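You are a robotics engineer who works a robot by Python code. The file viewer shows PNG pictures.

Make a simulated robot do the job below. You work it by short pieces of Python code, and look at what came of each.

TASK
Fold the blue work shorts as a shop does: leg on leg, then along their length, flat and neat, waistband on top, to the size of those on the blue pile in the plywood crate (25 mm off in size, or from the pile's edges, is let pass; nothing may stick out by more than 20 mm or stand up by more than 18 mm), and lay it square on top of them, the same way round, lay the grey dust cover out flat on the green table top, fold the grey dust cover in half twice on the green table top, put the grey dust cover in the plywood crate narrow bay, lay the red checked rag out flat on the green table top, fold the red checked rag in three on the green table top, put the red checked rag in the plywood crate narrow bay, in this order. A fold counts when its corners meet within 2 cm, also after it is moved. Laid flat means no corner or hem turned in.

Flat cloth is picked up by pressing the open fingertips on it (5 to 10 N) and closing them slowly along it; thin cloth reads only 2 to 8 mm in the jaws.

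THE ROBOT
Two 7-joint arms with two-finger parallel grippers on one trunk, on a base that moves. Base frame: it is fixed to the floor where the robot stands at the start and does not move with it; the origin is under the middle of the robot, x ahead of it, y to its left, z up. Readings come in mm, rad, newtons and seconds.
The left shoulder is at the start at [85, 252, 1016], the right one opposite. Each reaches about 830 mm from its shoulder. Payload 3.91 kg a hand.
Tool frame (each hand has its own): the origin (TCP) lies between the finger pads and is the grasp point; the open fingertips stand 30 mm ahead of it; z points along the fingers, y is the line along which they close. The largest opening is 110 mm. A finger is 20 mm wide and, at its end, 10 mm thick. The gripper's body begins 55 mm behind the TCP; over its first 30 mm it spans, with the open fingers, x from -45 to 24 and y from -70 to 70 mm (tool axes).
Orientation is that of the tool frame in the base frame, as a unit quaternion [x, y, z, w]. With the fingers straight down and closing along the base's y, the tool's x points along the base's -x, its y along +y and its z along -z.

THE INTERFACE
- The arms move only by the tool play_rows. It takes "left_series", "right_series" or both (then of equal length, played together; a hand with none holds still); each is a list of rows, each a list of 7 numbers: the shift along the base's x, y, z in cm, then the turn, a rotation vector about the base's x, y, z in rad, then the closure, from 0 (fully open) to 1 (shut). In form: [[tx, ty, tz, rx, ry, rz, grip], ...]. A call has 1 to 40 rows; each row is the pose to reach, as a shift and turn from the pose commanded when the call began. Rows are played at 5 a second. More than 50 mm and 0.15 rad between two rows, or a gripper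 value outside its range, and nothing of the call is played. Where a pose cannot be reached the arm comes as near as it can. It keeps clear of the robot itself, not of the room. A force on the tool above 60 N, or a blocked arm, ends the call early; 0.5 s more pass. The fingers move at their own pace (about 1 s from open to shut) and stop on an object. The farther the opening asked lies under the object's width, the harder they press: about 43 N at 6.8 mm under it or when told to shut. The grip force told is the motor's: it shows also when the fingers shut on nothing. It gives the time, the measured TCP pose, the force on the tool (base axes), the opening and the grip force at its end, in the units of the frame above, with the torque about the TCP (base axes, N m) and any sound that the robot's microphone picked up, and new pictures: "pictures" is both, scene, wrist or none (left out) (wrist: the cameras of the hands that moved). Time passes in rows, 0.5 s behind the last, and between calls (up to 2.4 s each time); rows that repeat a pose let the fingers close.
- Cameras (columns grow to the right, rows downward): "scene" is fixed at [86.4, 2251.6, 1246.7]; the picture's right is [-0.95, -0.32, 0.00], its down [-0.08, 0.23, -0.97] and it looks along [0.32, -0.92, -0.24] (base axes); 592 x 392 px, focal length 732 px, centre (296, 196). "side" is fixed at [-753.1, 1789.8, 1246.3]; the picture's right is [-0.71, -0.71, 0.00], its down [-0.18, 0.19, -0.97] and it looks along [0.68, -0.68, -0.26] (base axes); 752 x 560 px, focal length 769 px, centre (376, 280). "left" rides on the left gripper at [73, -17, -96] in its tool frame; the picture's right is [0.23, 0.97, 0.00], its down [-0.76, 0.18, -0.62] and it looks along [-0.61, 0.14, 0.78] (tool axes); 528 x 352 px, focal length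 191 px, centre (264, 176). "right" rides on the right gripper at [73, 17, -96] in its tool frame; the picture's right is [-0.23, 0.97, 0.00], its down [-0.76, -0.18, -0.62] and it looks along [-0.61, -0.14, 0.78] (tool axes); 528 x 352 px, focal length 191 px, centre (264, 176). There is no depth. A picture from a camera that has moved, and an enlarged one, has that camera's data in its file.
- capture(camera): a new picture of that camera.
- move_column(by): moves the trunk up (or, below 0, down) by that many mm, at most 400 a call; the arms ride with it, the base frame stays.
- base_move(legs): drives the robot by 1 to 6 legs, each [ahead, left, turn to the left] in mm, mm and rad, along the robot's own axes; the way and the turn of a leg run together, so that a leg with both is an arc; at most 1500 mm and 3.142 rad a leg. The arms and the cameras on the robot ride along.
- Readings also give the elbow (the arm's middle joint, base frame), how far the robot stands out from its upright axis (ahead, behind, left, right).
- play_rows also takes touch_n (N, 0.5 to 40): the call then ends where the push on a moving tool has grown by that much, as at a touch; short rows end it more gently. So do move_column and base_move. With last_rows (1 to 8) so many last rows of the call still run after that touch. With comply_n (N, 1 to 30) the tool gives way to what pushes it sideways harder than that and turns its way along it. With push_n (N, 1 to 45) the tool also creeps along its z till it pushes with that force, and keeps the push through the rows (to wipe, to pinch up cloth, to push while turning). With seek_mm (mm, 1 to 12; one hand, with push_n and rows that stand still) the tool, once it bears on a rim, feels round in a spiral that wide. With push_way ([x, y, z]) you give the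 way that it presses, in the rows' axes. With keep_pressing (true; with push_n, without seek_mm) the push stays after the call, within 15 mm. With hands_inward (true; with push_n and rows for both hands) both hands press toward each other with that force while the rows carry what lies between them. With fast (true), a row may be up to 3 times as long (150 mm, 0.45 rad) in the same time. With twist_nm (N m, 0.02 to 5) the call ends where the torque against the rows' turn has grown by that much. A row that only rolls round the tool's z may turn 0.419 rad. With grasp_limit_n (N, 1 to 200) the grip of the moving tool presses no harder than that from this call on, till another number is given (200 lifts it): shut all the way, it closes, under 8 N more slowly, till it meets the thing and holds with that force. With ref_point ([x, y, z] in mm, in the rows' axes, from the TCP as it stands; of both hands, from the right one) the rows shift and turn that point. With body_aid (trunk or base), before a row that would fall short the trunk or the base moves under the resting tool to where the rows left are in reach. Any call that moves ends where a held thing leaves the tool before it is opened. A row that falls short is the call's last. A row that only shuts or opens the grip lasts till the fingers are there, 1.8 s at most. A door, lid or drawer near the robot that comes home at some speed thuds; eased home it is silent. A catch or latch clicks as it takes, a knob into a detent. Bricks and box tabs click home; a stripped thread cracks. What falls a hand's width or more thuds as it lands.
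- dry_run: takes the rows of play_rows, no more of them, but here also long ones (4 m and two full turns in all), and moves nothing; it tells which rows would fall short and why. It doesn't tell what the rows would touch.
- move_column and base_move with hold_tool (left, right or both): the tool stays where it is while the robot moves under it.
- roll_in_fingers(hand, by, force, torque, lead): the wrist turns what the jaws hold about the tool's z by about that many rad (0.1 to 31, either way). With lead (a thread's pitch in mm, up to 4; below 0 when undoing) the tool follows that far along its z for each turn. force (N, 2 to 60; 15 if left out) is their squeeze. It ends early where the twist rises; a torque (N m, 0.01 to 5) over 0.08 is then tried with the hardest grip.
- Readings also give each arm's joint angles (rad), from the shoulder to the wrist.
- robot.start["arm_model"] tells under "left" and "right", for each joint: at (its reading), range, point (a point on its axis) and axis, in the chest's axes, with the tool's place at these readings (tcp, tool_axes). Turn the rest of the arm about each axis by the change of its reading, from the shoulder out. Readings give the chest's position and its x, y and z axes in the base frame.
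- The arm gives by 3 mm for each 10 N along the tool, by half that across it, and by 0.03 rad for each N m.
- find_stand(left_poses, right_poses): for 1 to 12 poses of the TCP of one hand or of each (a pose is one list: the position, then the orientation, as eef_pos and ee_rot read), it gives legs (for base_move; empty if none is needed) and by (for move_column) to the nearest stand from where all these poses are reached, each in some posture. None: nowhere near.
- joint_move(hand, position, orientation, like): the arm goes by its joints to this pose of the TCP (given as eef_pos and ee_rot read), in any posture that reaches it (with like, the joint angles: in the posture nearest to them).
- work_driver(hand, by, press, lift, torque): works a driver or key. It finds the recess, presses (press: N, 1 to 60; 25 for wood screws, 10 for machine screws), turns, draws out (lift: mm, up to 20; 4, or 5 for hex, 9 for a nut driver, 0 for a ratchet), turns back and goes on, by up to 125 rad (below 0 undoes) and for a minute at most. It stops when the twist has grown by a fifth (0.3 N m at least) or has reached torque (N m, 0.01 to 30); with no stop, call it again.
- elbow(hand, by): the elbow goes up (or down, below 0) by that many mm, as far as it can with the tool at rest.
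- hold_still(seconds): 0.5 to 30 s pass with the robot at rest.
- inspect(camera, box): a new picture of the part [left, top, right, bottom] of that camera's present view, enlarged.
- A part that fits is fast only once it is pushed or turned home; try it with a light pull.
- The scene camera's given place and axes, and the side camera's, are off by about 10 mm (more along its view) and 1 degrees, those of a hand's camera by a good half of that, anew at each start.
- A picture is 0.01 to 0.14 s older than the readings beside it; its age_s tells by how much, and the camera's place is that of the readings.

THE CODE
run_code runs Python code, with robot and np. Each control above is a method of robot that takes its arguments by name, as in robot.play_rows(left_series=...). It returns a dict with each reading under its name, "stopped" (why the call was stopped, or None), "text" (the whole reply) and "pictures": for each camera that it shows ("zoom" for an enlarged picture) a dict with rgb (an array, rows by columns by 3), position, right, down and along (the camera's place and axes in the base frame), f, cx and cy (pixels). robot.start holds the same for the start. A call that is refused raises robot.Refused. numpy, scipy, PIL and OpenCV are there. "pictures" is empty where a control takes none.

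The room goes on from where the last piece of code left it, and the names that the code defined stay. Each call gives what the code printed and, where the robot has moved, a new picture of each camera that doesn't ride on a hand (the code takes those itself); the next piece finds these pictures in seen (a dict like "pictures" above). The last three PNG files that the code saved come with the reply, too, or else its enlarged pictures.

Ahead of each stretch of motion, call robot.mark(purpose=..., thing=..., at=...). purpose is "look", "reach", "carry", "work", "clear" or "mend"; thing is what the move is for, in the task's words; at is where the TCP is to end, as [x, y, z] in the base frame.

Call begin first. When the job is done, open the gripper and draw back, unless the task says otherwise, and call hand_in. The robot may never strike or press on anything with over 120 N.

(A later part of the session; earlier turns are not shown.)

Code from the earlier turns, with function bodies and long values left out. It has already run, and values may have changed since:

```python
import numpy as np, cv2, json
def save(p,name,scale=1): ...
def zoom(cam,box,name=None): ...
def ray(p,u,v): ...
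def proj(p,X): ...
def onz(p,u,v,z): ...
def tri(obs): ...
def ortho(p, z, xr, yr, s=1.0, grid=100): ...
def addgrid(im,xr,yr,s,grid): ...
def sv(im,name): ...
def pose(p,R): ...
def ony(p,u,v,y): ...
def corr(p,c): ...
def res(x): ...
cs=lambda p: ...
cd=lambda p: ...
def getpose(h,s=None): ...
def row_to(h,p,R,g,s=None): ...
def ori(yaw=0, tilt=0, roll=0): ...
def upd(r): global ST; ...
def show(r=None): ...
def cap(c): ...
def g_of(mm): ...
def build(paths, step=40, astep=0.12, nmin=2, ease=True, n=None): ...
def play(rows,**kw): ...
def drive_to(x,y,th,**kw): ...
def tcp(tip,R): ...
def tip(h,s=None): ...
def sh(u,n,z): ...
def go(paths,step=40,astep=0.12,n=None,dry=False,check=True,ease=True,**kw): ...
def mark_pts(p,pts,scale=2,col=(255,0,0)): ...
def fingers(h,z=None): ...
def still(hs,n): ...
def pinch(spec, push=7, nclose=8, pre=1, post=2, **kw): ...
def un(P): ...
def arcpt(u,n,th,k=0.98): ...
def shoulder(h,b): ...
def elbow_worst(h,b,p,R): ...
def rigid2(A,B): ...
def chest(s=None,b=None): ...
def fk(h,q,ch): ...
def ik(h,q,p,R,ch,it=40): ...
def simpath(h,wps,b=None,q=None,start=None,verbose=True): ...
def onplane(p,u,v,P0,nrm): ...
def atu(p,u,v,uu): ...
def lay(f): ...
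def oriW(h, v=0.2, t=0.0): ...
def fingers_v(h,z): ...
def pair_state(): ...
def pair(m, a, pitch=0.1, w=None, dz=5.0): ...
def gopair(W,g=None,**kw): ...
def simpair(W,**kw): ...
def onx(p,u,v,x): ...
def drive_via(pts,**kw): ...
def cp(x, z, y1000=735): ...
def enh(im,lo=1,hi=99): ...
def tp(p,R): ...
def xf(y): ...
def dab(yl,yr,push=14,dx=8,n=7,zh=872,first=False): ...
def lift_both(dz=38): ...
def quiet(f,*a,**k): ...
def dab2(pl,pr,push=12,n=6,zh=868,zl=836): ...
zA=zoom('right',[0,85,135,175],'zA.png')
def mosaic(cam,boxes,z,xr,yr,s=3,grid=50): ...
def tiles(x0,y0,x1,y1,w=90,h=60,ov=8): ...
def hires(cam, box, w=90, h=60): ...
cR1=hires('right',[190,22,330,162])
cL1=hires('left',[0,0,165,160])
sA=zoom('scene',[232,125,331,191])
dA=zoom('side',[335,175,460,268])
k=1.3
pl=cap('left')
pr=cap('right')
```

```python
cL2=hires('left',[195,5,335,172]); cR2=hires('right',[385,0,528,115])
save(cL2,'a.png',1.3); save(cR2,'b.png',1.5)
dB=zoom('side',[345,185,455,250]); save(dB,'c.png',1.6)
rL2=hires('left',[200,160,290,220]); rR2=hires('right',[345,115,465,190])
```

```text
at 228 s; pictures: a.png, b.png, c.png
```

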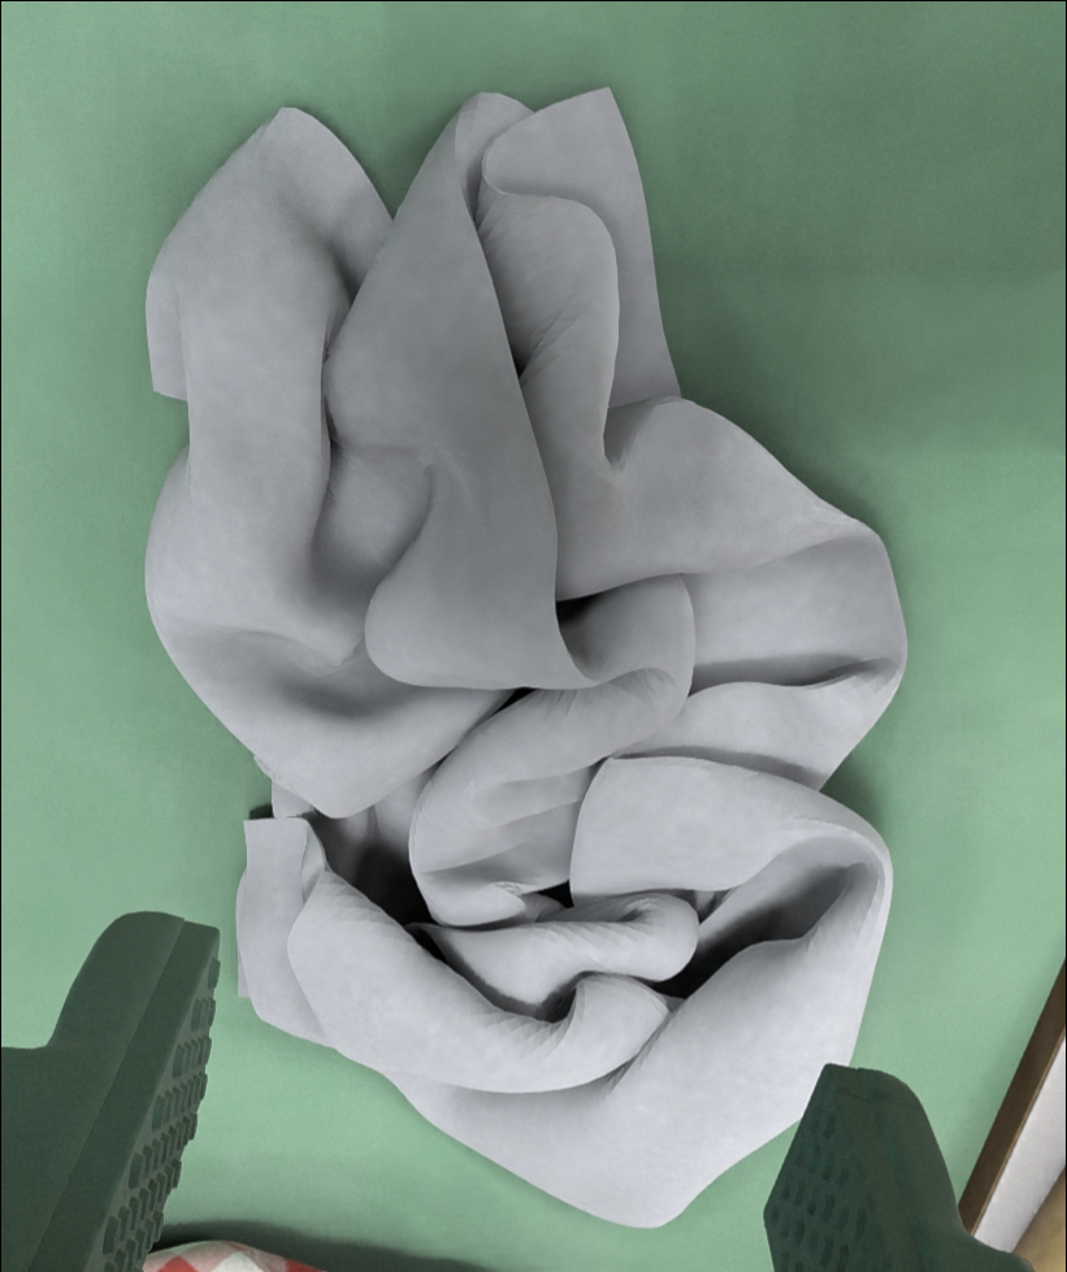

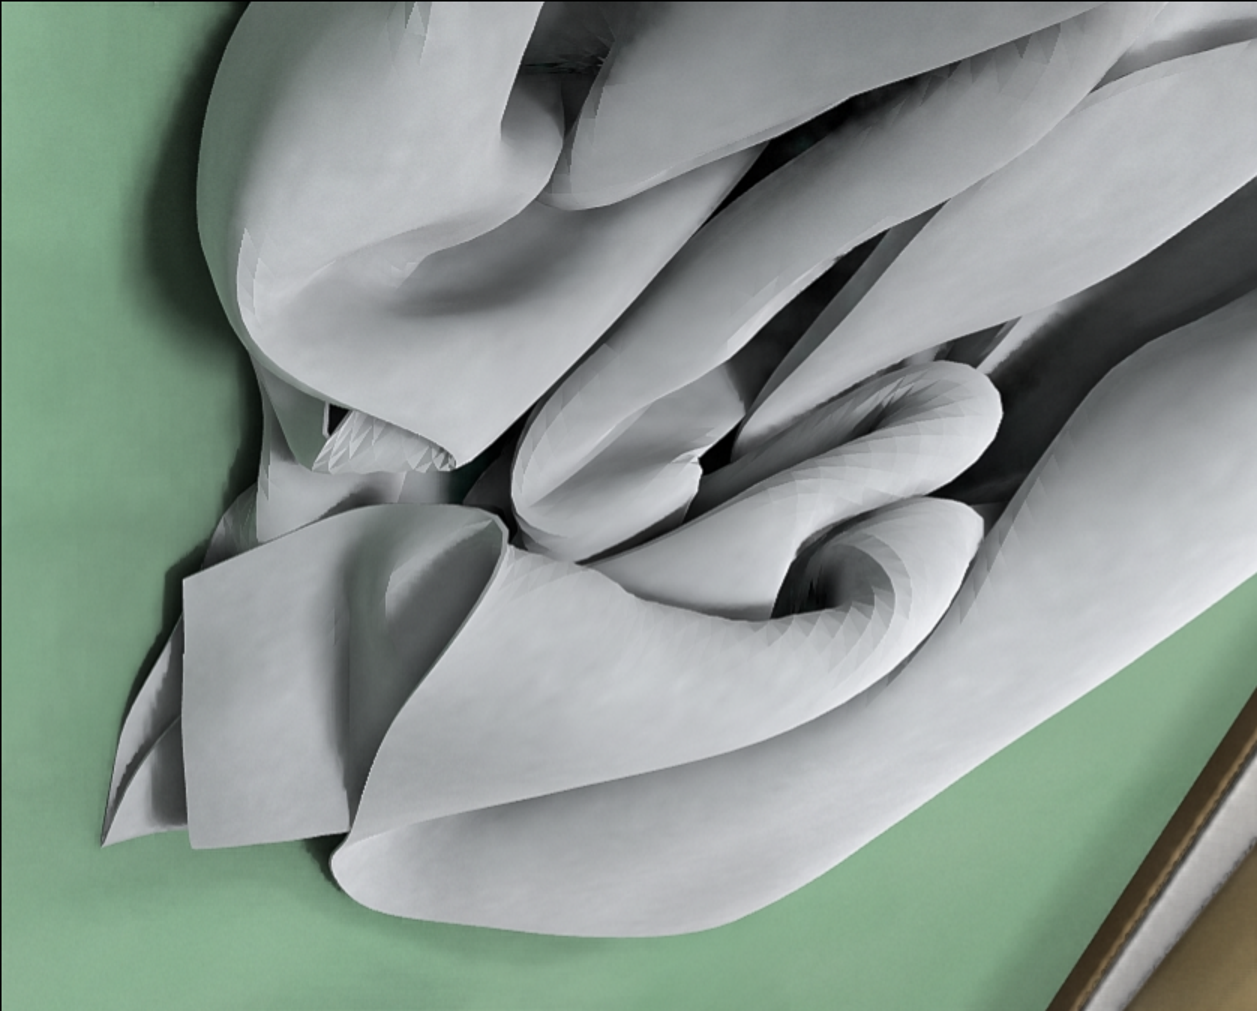

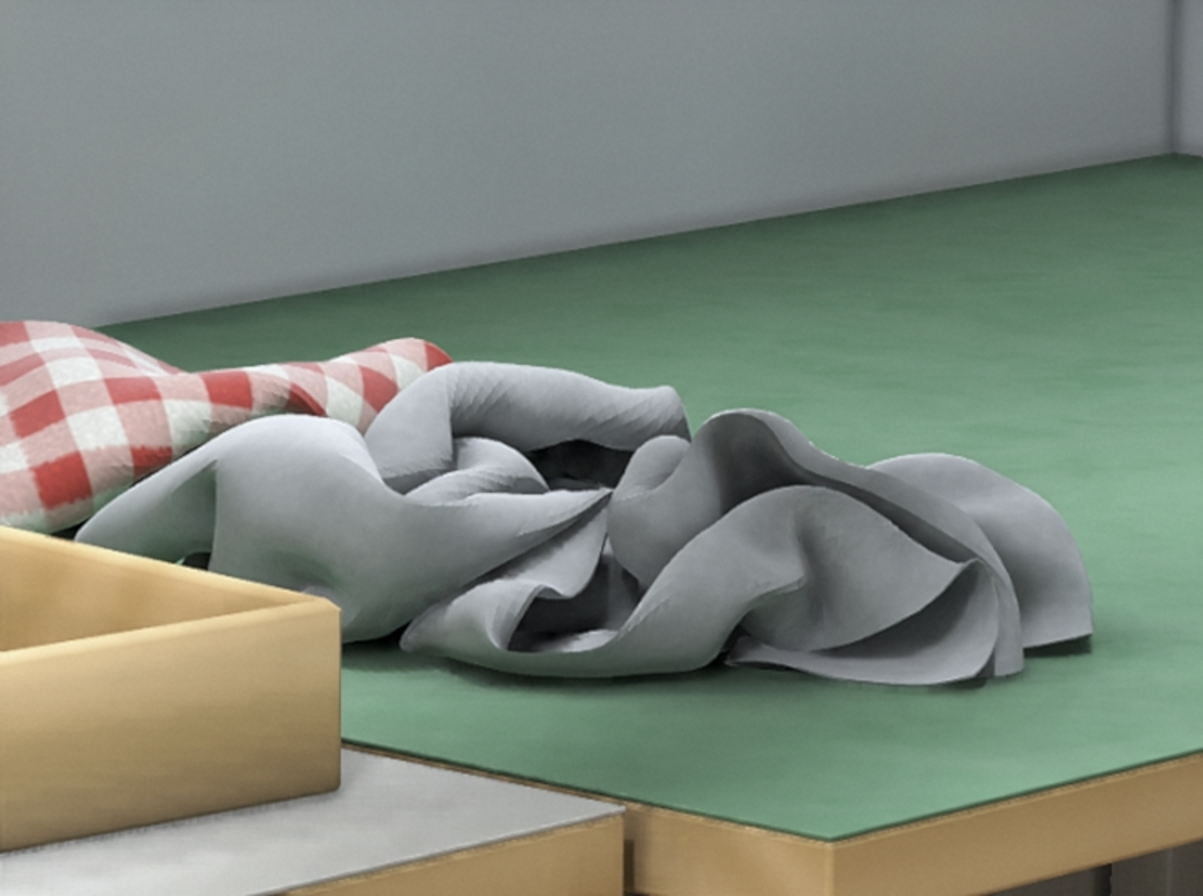

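```python
kl,kr,k1=1.3,1.5,1.3
def T(name,*obs):
    print(name,tri([(p,u/k,v/k) for p,k,u,v in obs]))
T('B',(cL2,kl,245,822),(cR2,kr,183,580)); T('B3',(cL2,kl,245,822),(cR2,kr,183,580),(cR1,k1,358,810))
T('E',(cL2,kl,239,997),(cR2,kr,103,846))
T('B2',(cL2,kl,257,1016),(cR2,kr,192,848))
T('Btop',(cL2,kl,325,868),(cR2,kr,508,540))
T('Btop2',(cL2,kl,305,819),(cR2,kr,400,503))
T('curl',(cL2,kl,288,935),(cR2,kr,333,865))
T('low',(cL2,kl,274,817),(cR2,kr,257,540))
T('p830',(cL2,kl,608,759),(cR1,k1,615,625),(cL1,1.1,516,558))
T('A',(cL2,kl,608,88),(cs(sA),2,1103,528))
T('Atop',(cL2,kl,500,193),(cs(sA),2,1060,416),(cd(dB),1.6,978,563),(cL1,1.1,104,30))
T('D',(cL2,kl,283,108),(cd(dB),1.6,1090,635))
for z in (780,790,800): print(z,'A',onz(cL2,608/kl,88/kl,z).round(0),'hemA',onz(cL2,680/kl,395/kl,z).round(0),'F',onz(cL2,155/kl,390/kl,z).round(0))
sv(ortho(cL2,790,(680,1020),(-40,220),3.2,20),'o.png')
```

```text
B (array([876.3,  15.4, 784.7]), [2.8, 2.8])
B3 (array([877.2,  17.3, 779.4]), [5.2, 1.3, 4.0])
E (array([935.4,  12.1, 779.7]), [3.3, 3.3])
B2 (array([929.4,  20.4, 797.8]), [2.6, 2.6])
Btop (array([863. ,  42.1, 829.6]), [1.3, 1.3])
Btop2 (array([860. ,  34.8, 811.5]), [1.8, 1.8])
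curl (array([906.3,  29.5, 821.3]), [14.2, 14.2])
low (array([870. ,  24.1, 791.2]), [3.0, 3.0])
p830 (array([829.5, 108.1, 818.4]), [3.7, 4.6, 1.0])
A (array([712.4,  86.3, 785. ]), [3.8, 3.8])
Atop (array([728.4,  67.7, 809.2]), [3.2, 2.5, 3.1, 2.5])
D (array([725.3,  22.5, 782.8]), [2.8, 2.8])
780 A [716.  87. 780.] hemA [766. 112. 780.] F [781.  -4. 780.]
790 A [716.  87. 790.] hemA [764. 111. 790.] F [778.  -2. 790.]
800 A [715.  87. 800.] hemA [762. 110. 800.] F [775.   0. 800.]
at 228 s; pictures: o.png
```

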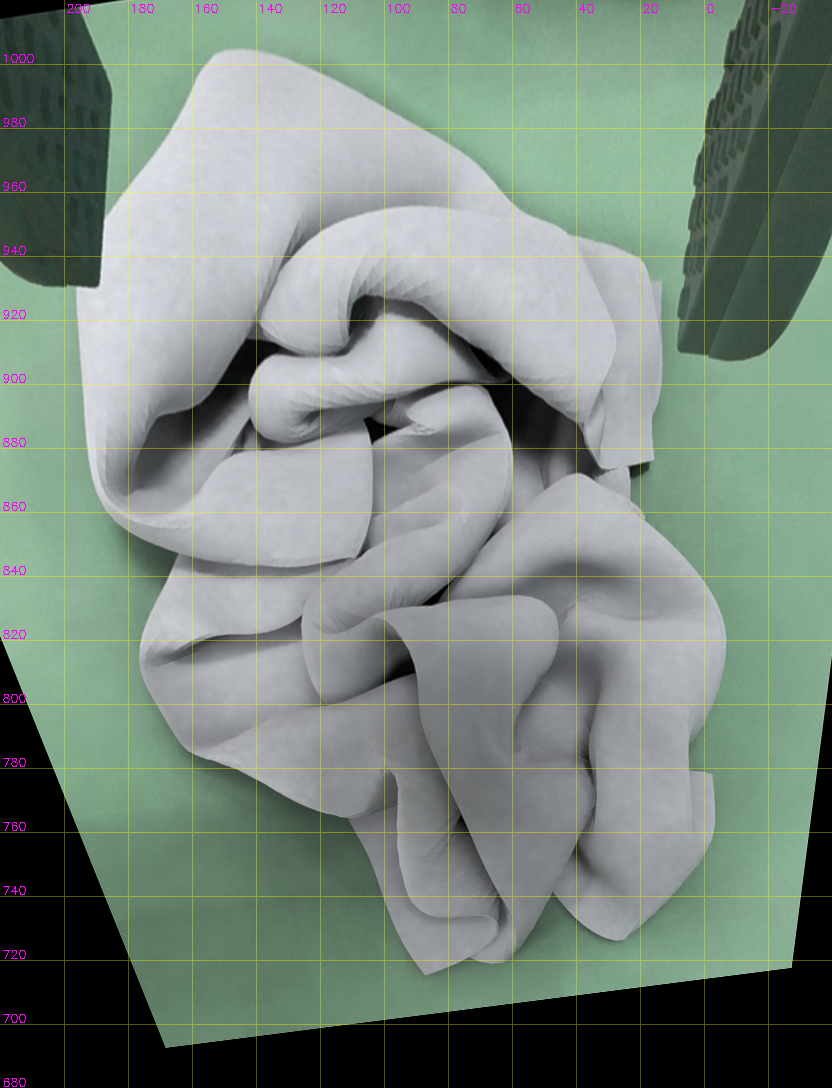

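```python
A=np.array([715,87,780.]); yawA=0.40
sA_=np.array([np.cos(yawA),np.sin(yawA),0]); tA_=np.array([np.sin(yawA),-np.cos(yawA),0])
RA=ori(yawA,0.0,-0.08)
print('outer finger lower?',RA.apply([0,1,0]).round(2))
cA=A+8*sA_-2*tA_
wl=[(tcp([*cA[:2],862],RA),RA,g_of(46))]
simpath('left',[(p,R) for p,R,g in wl]+[(tcp([*cA[:2],780],RA),RA)])
robot.mark(purpose='reach',thing='grey dust cover',at=[float(v) for v in tcp(cA,RA)])
go({'left':wl})
pl=cap('left'); cL3=hires('left',[170,20,350,170],w=180,h=120)
pts=[P for P in fingers_v('left',780)]
sv(mark_pts(cL3,pts+[A],2),'a.png')
sv(ortho(cL3,785,(670,800),(20,150),6,10),'o.png')
```

```text
outer finger lower? [-0.39  0.92 -0.08]
left q [ 2.18  0.99 -1.75  2.34  1.46 -1.37  1.75] min margin 0.17 j4 err 0 elbow [ 619.  399. 1039.] min y 370 z 1039
stopped: None | base [328.1, -116.7, -0.0] chest [394.8, -116.0, 1049.8] out [470.0, 320.0, 580.0, 460.0]
left [720.9, 93.3, 891.9] z [ 0.03 -0.07 -1.  ] y [-0.39  0.92 -0.08] F [-0.1, -0.3, -0.1] open 46.1 gf 0.0 elb [616.0, 399.1, 1073.0] q [ 2.33  1.   -1.61  2.33  1.7  -1.51  1.74]
right [765.8, -224.7, 1064.1] z [ 0.15 -0.02 -0.99] y [ 0.1   0.99 -0.  ] F [0.4, -0.1, 0.0] open 60.1 gf 0.1 elb [686.9, -511.9, 1159.9] q [ 2.55  0.53 -1.35  1.92 -1.25  1.83 -1.59]
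at 229 s; pictures: scene, side, a.png, o.png
```

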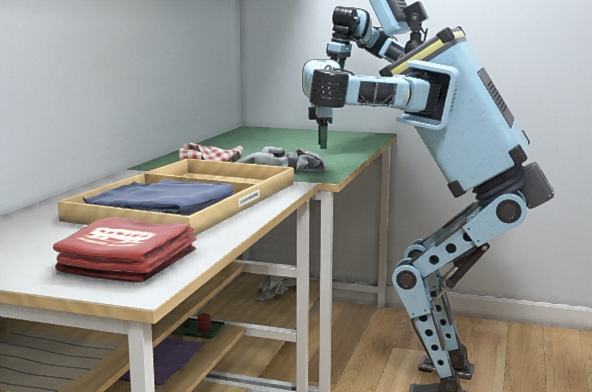

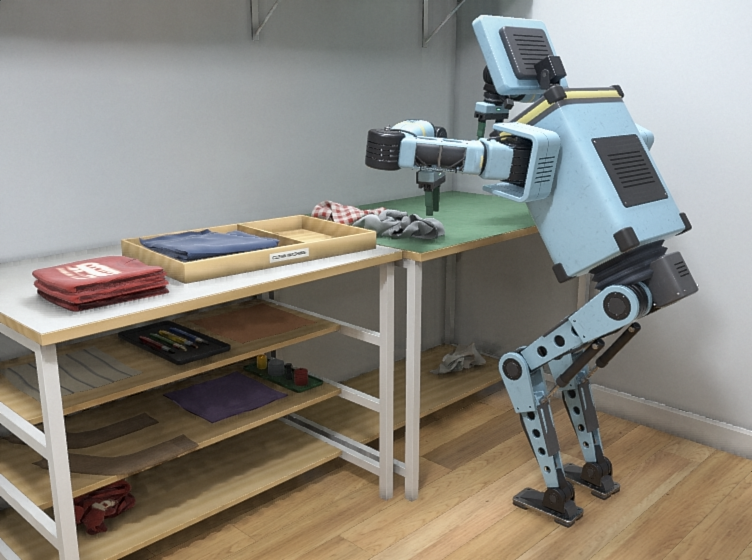

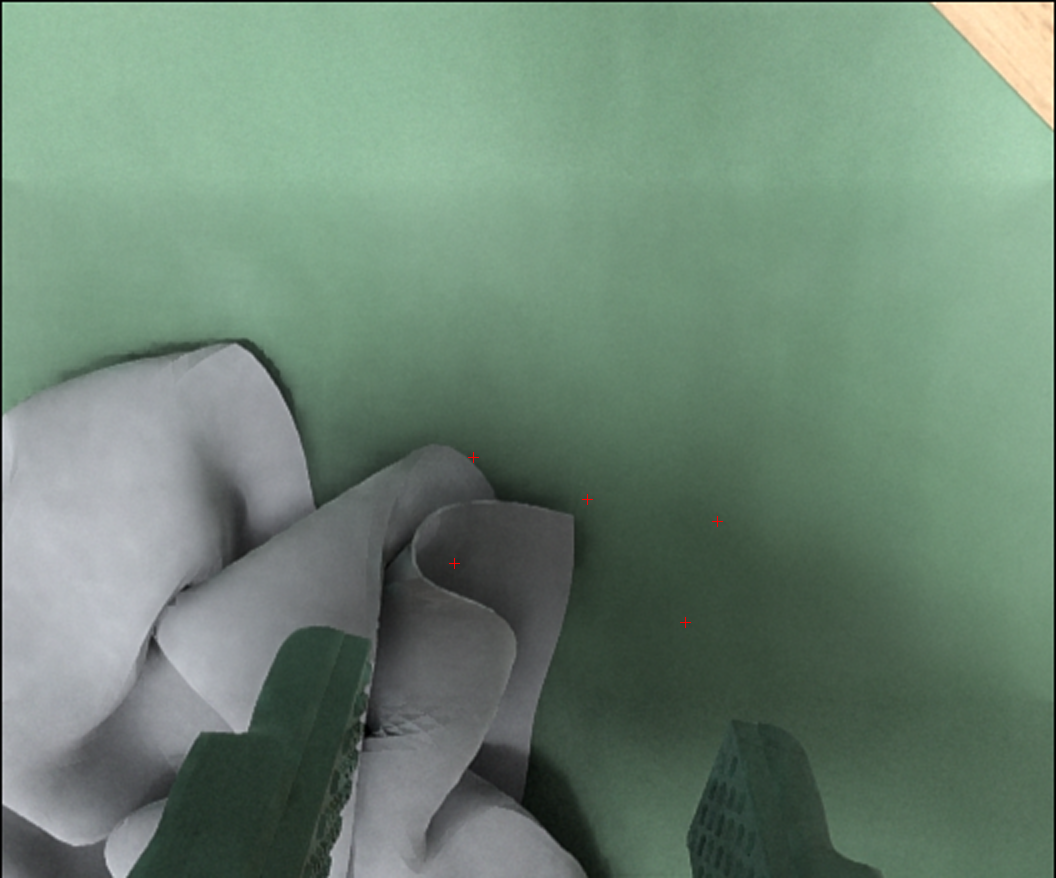

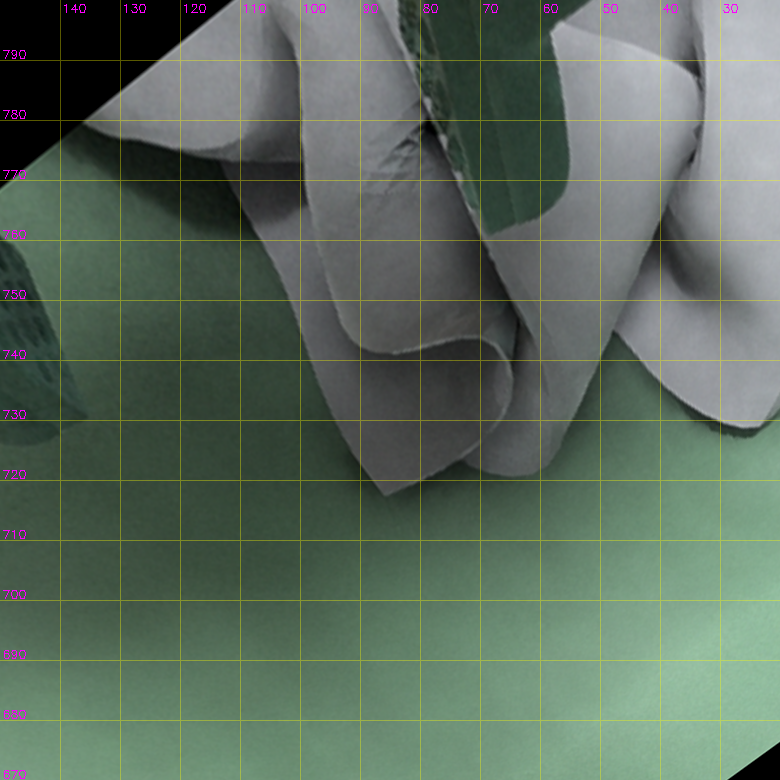

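```python
A=np.array([717,86,780.]); cA=A+10*sA_-5*tA_
robot.mark(purpose='reach',thing='grey dust cover',at=[float(v) for v in tcp(cA,RA)])
go({'left':[(tcp([*cA[:2],825],RA),RA,None),(tcp([*cA[:2],789],RA),RA,None)]},step=25)
r=pinch({'left':19*tA_},push=6,nclose=7,pre=3,post=2,push_way=[0,0,-1])
print(tip('left'))
cL4=hires('left',[170,60,350,200],w=180,h=120); save(cL4,'a.png',2)
```

```text
stopped: None | base [328.1, -116.7, -0.0] chest [393.7, -115.7, 1055.0] out [470.0, 320.0, 580.0, 460.0]
left [723.6, 96.6, 818.8] z [ 0.03 -0.07 -1.  ] y [-0.39  0.92 -0.08] F [0.1, -0.4, 0.6] open 46.1 gf 0.0 elb [617.0, 400.0, 1042.1] q [ 2.16  1.   -1.71  2.33  1.47 -1.39  1.73]
right [765.8, -224.7, 1064.0] z [ 0.15 -0.02 -0.99] y [ 0.1   0.99 -0.  ] F [0.2, 0.0, 0.2] open 60.1 gf 0.1 elb [687.1, -513.0, 1162.8] q [ 2.54  0.53 -1.35  1.93 -1.26  1.82 -1.59]
stopped: None | base [328.0, -116.7, -0.0] chest [393.2, -115.6, 1055.0] out [470.0, 320.0, 570.0, 460.0]
left [730.4, 79.4, 814.7] z [ 0.04 -0.07 -1.  ] y [-0.38  0.92 -0.08] F [-0.9, 1.6, 5.1] open 0.0 gf 33.3 elb [632.7, 386.0, 1039.1] q [ 2.14  0.94 -1.71  2.3   1.45 -1.39  1.77]
right [765.3, -224.6, 1064.2] z [ 0.15 -0.02 -0.99] y [ 0.1   0.99 -0.  ] F [0.1, -0.1, 0.0] open 60.1 gf 0.1 elb [687.1, -513.0, 1162.8] q [ 2.54  0.53 -1.35  1.93 -1.26  1.82 -1.59]
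[731.495  77.297 784.794]
at 233 s; pictures: scene, side, a.png
```

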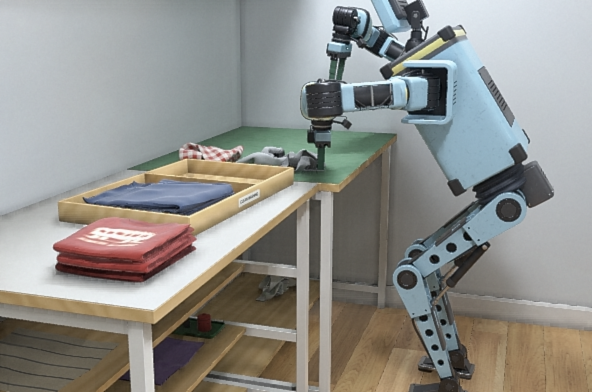

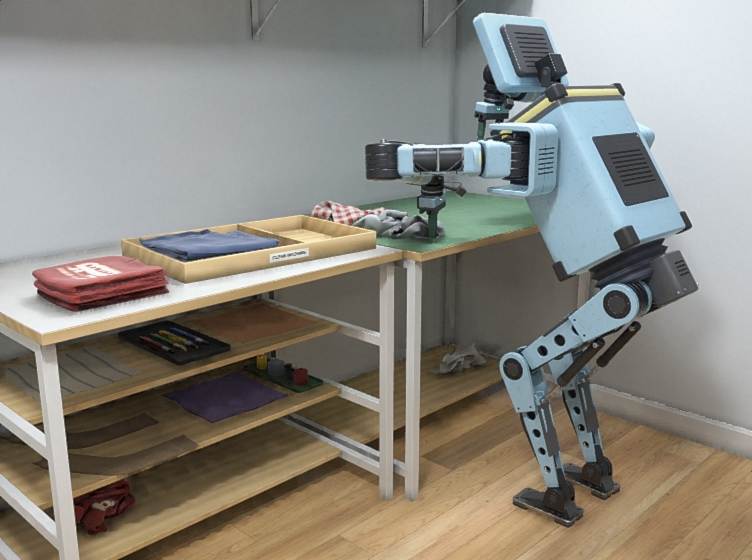

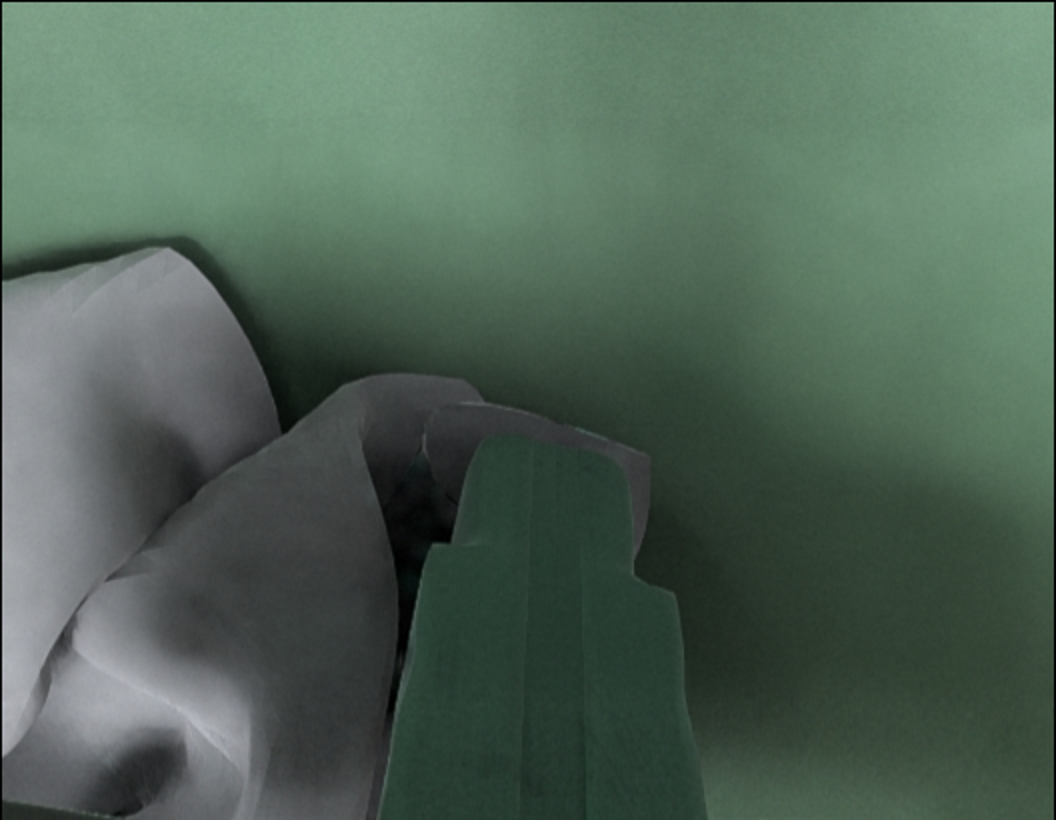

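```python
d=np.array([-36,42,0.])
robot.mark(purpose='mend',thing='grey dust cover',at=[float(v) for v in getpose('left')[0]+d])
rows=[[0,0,0,0,0,0,1.0]]+[[*map(float,d*f/10),0,0,0,1.0] for f in (0.12,0.3,0.5,0.7,0.88,1.0)]
r=play({'left_series':rows},push_n=4,push_way=[0,0,-1]); show()
cL4=hires('left',[170,60,350,200],w=180,h=120); save(cL4,'a.png',2)
sv(ortho(cL4,780,(650,800),(40,190),5,10),'o.png')
dB=zoom('side',[385,195,475,255],'c.png')
```

```text
stopped: None | base [328.1, -116.7, -0.0] chest [393.9, -116.0, 1055.0] out [470.0, 320.0, 600.0, 460.0]
left [695.8, 120.4, 812.9] z [ 0.04 -0.07 -1.  ] y [-0.39  0.92 -0.08] F [3.2, -2.1, 3.7] open 0.0 gf 33.1 elb [583.0, 423.2, 1036.1] q [ 2.13  1.12 -1.71  2.43  1.42 -1.39  1.72]
right [765.9, -225.1, 1064.0] z [ 0.15 -0.02 -0.99] y [ 0.1   0.99 -0.  ] F [0.0, -0.1, 0.0] open 60.1 gf 0.0 elb [687.1, -513.0, 1162.8] q [ 2.54  0.53 -1.35  1.93 -1.26  1.82 -1.59]
at 235 s; pictures: scene, side, a.png, o.png, c.png
```

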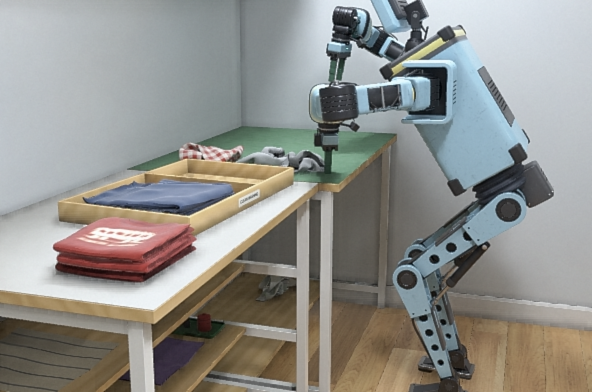

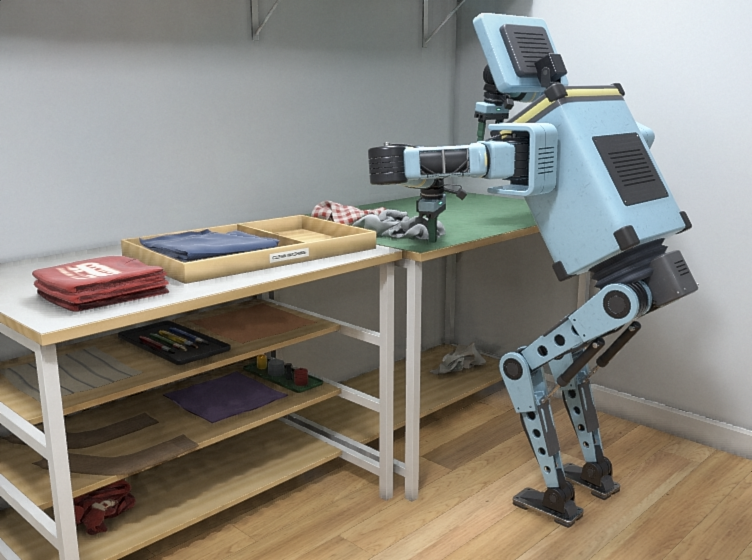

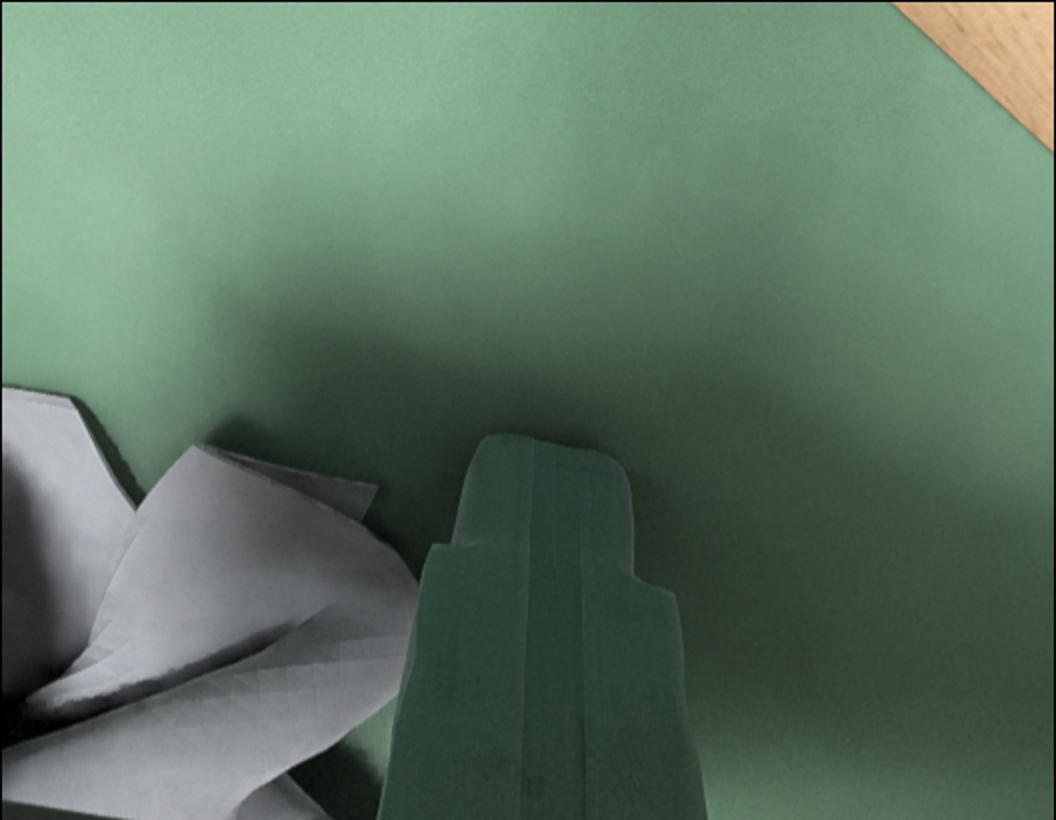

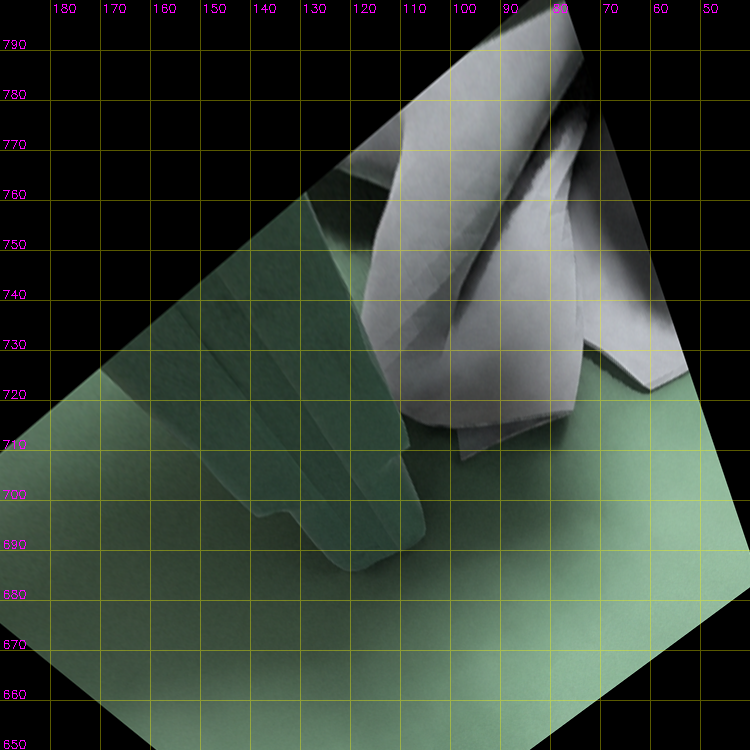

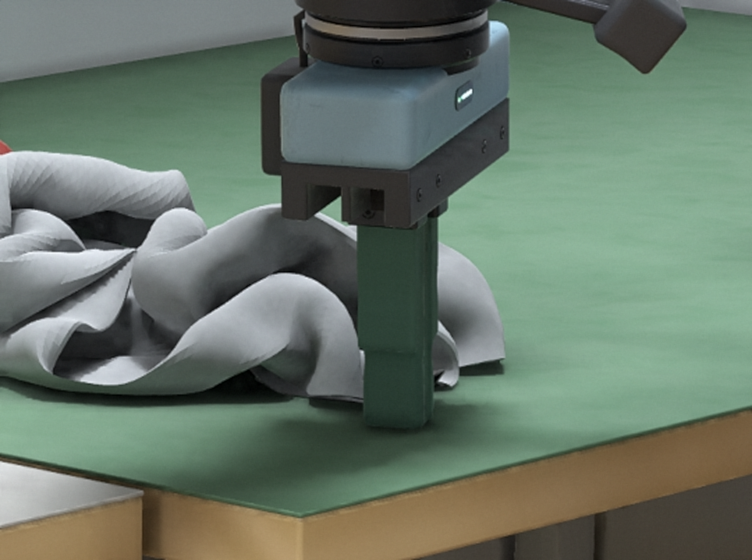

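```python
RA2=ori(0.0,0.0,0.0)
robot.mark(purpose='mend',thing='grey dust cover',at=[730,75,905])
go({'left':[(tcp([700,117,830],RA),RA,0.85),(tcp([730,75,880],RA2),RA2,g_of(46))]},step=35)
cL5=hires('left',[110,20,400,190],w=150,h=100); save(cL5,'a.png',1.2)
dB=zoom('side',[370,195,460,255]); sB=zoom('scene',[255,130,345,190])
save(dB,'c.png',1.4); save(sB,'b.png',1.6)
```

```text
stopped: None | base [328.0, -116.7, -0.0] chest [393.7, -115.6, 1054.8] out [470.0, 320.0, 550.0, 460.0]
left [728.8, 75.3, 909.1] z [-0.01  0.   -1.  ] y [-0.01  1.    0.  ] F [0.0, -0.7, 0.4] open 46.1 gf 0.1 elb [645.9, 371.0, 1084.0] q [ 2.32  0.87 -1.57  2.25  1.75 -1.61  1.39]
right [765.7, -224.5, 1064.2] z [ 0.15 -0.02 -0.99] y [ 0.1   0.99 -0.  ] F [0.0, 0.0, 0.1] open 60.1 gf 0.2 elb [687.1, -513.0, 1162.8] q [ 2.54  0.53 -1.36  1.93 -1.26  1.82 -1.59]
at 237 s; pictures: scene, side, a.png, c.png, b.png
```

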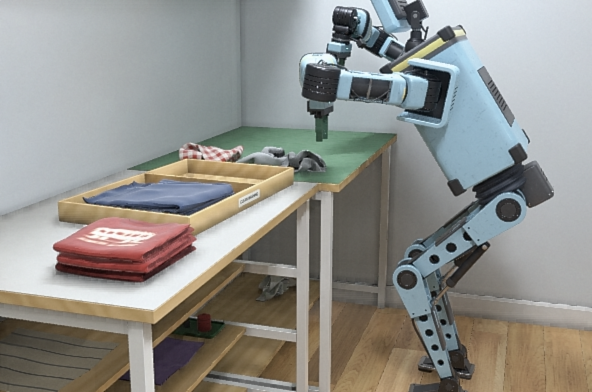

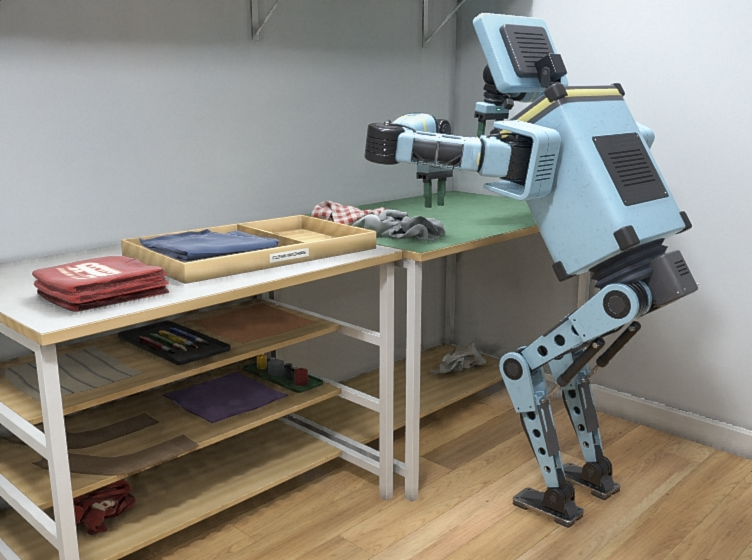

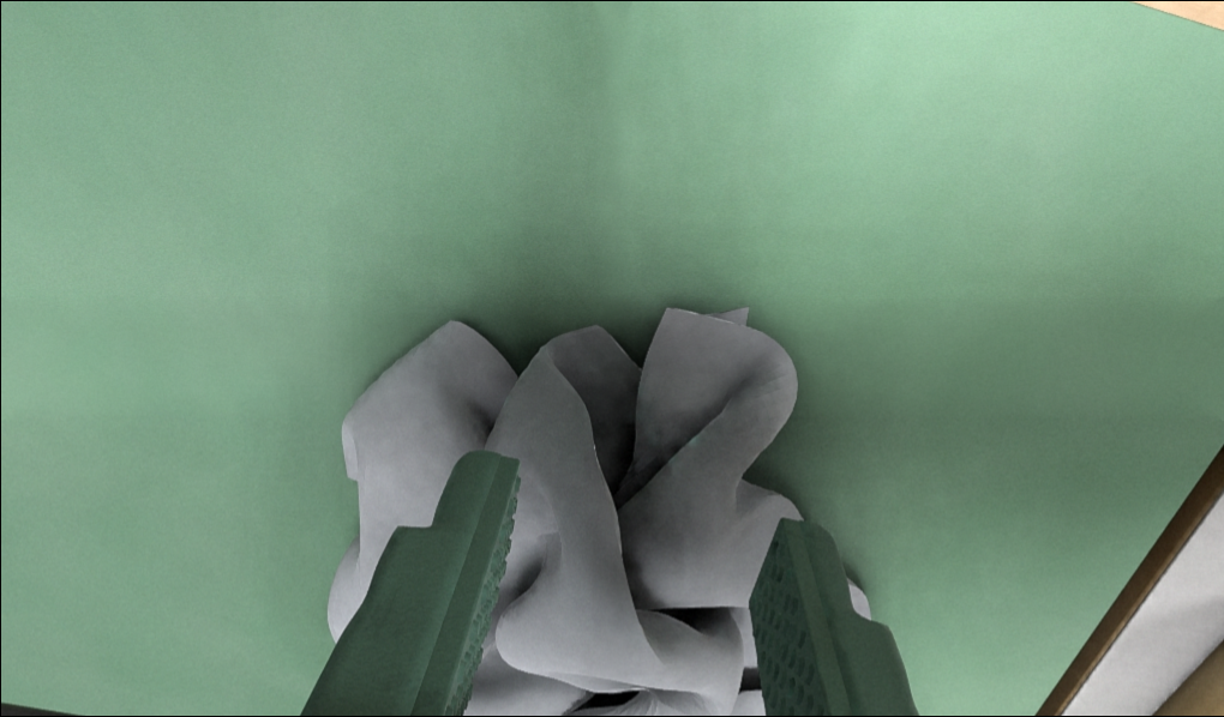

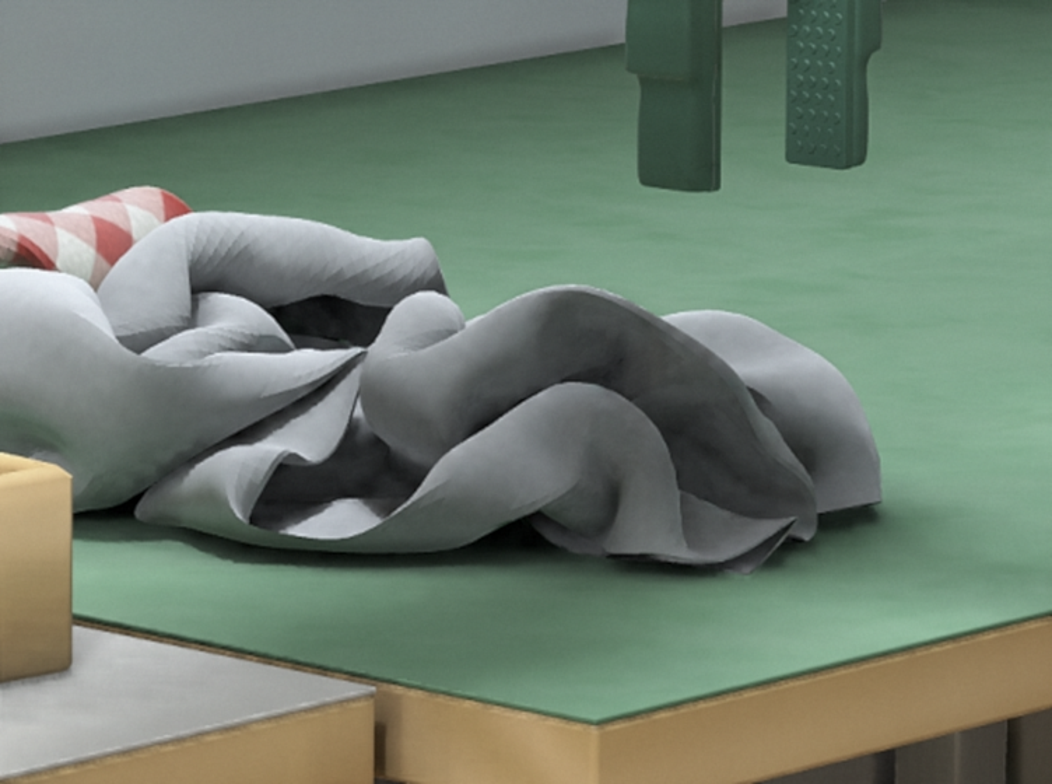

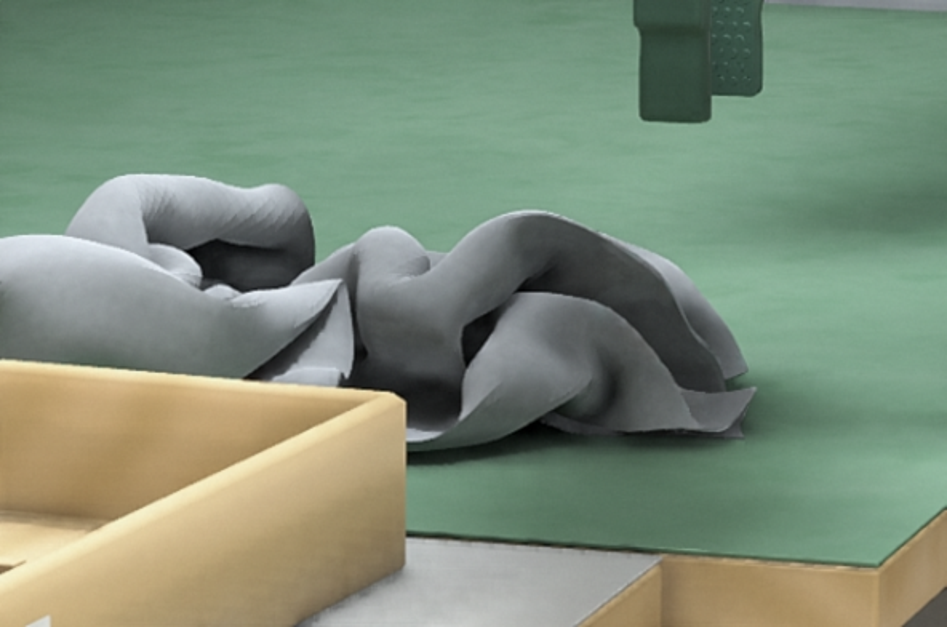

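```python
T('foldtip',(cL5,1.2,668,308),(cs(sB),1.6,756,387),(cd(dB),1.4,795,518),(cL4,2,195,446))
T('foldtip hand only',(cL5,1.2,668,308),(cL4,2,195,446))
T('A',(cL5,1.2,748,307),(cL4,2,378,485))
sv(ortho(cL5,786,(670,800),(10,140),6,10),'o.png')
```

```text
foldtip (array([706.8,  75.2, 791.3]), [3.0, 3.2, 3.2, 3.3])
foldtip hand only (array([709.7,  76.3, 792.3]), [0.3, 0.3])
A (array([707.1,  97.4, 781.2]), [0.1, 0.1])
at 237 s; pictures: o.png
```

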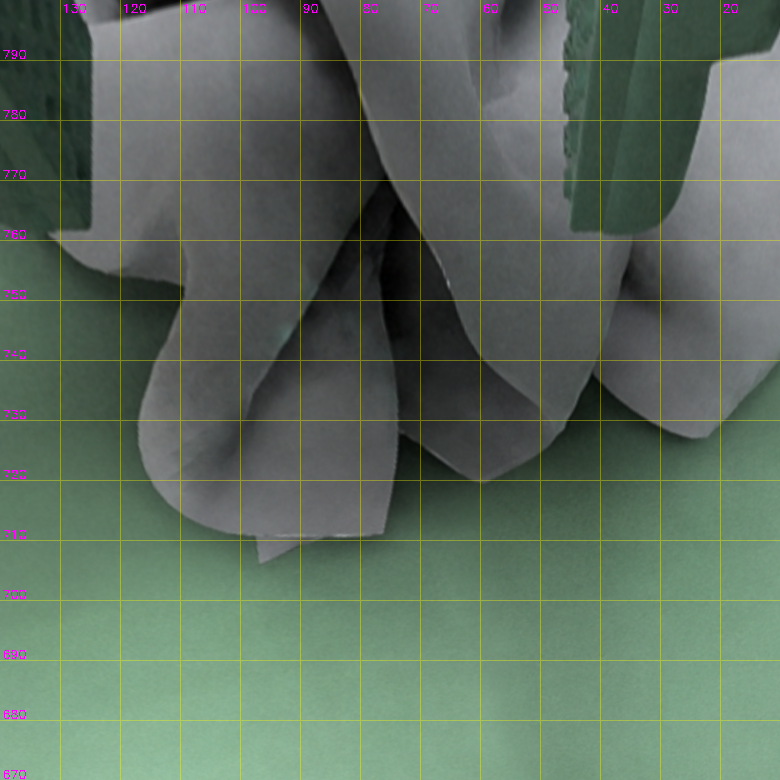

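```python
RA3=ori(0.0,0.0,0.06); print(RA3.apply([0,1,0]))
c=np.array([714,83.])
robot.mark(purpose='reach',thing='grey dust cover',at=[714,83,812])
go({'left':[(tcp([*c,828],RA3),RA3,g_of(38)),(tcp([*c,789],RA3),RA3,None)]},step=25)
r=pinch({'left':[0,11,0]},push=6,nclose=7,pre=3,post=2,push_way=[0,0,-1])
print(tip('left'))
cL4=hires('left',[170,60,350,200],w=180,h=120); save(cL4,'a.png',2)
```

```text
[0.    0.998 0.06 ]
stopped: None | base [328.1, -116.7, -0.0] chest [393.7, -115.7, 1055.3] out [470.0, 320.0, 560.0, 460.0]
left [714.1, 81.5, 818.5] z [ 0.01  0.06 -1.  ] y [-0.    1.    0.06] F [0.0, -0.8, 0.7] open 38.2 gf 0.0 elb [650.1, 369.9, 1044.1] q [ 2.17  0.87 -1.72  2.32  1.47 -1.52  1.46]
right [765.8, -224.7, 1064.1] z [ 0.15 -0.02 -0.99] y [ 0.1   0.99 -0.  ] F [0.0, 0.0, 0.0] open 60.1 gf 0.0 elb [687.1, -513.0, 1162.8] q [ 2.54  0.53 -1.36  1.93 -1.26  1.82 -1.59]
stopped: None | base [328.1, -116.7, -0.0] chest [393.7, -116.1, 1055.3] out [470.0, 320.0, 560.0, 460.0]
left [714.5, 90.8, 814.5] z [ 0.01  0.06 -1.  ] y [0.   1.   0.06] F [0.2, -4.2, 5.7] open 1.8 gf 42.9 elb [641.0, 377.9, 1040.8] q [ 2.16  0.9  -1.73  2.33  1.45 -1.51  1.43]
right [765.8, -225.1, 1064.0] z [ 0.15 -0.02 -0.99] y [ 0.1   0.99 -0.  ] F [0.0, 0.1, 0.0] open 60.1 gf 0.1 elb [687.1, -513.0, 1162.8] q [ 2.54  0.53 -1.36  1.93 -1.26  1.82 -1.59]
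[714.741  92.478 784.548]
at 241 s; pictures: scene, side, a.png
```

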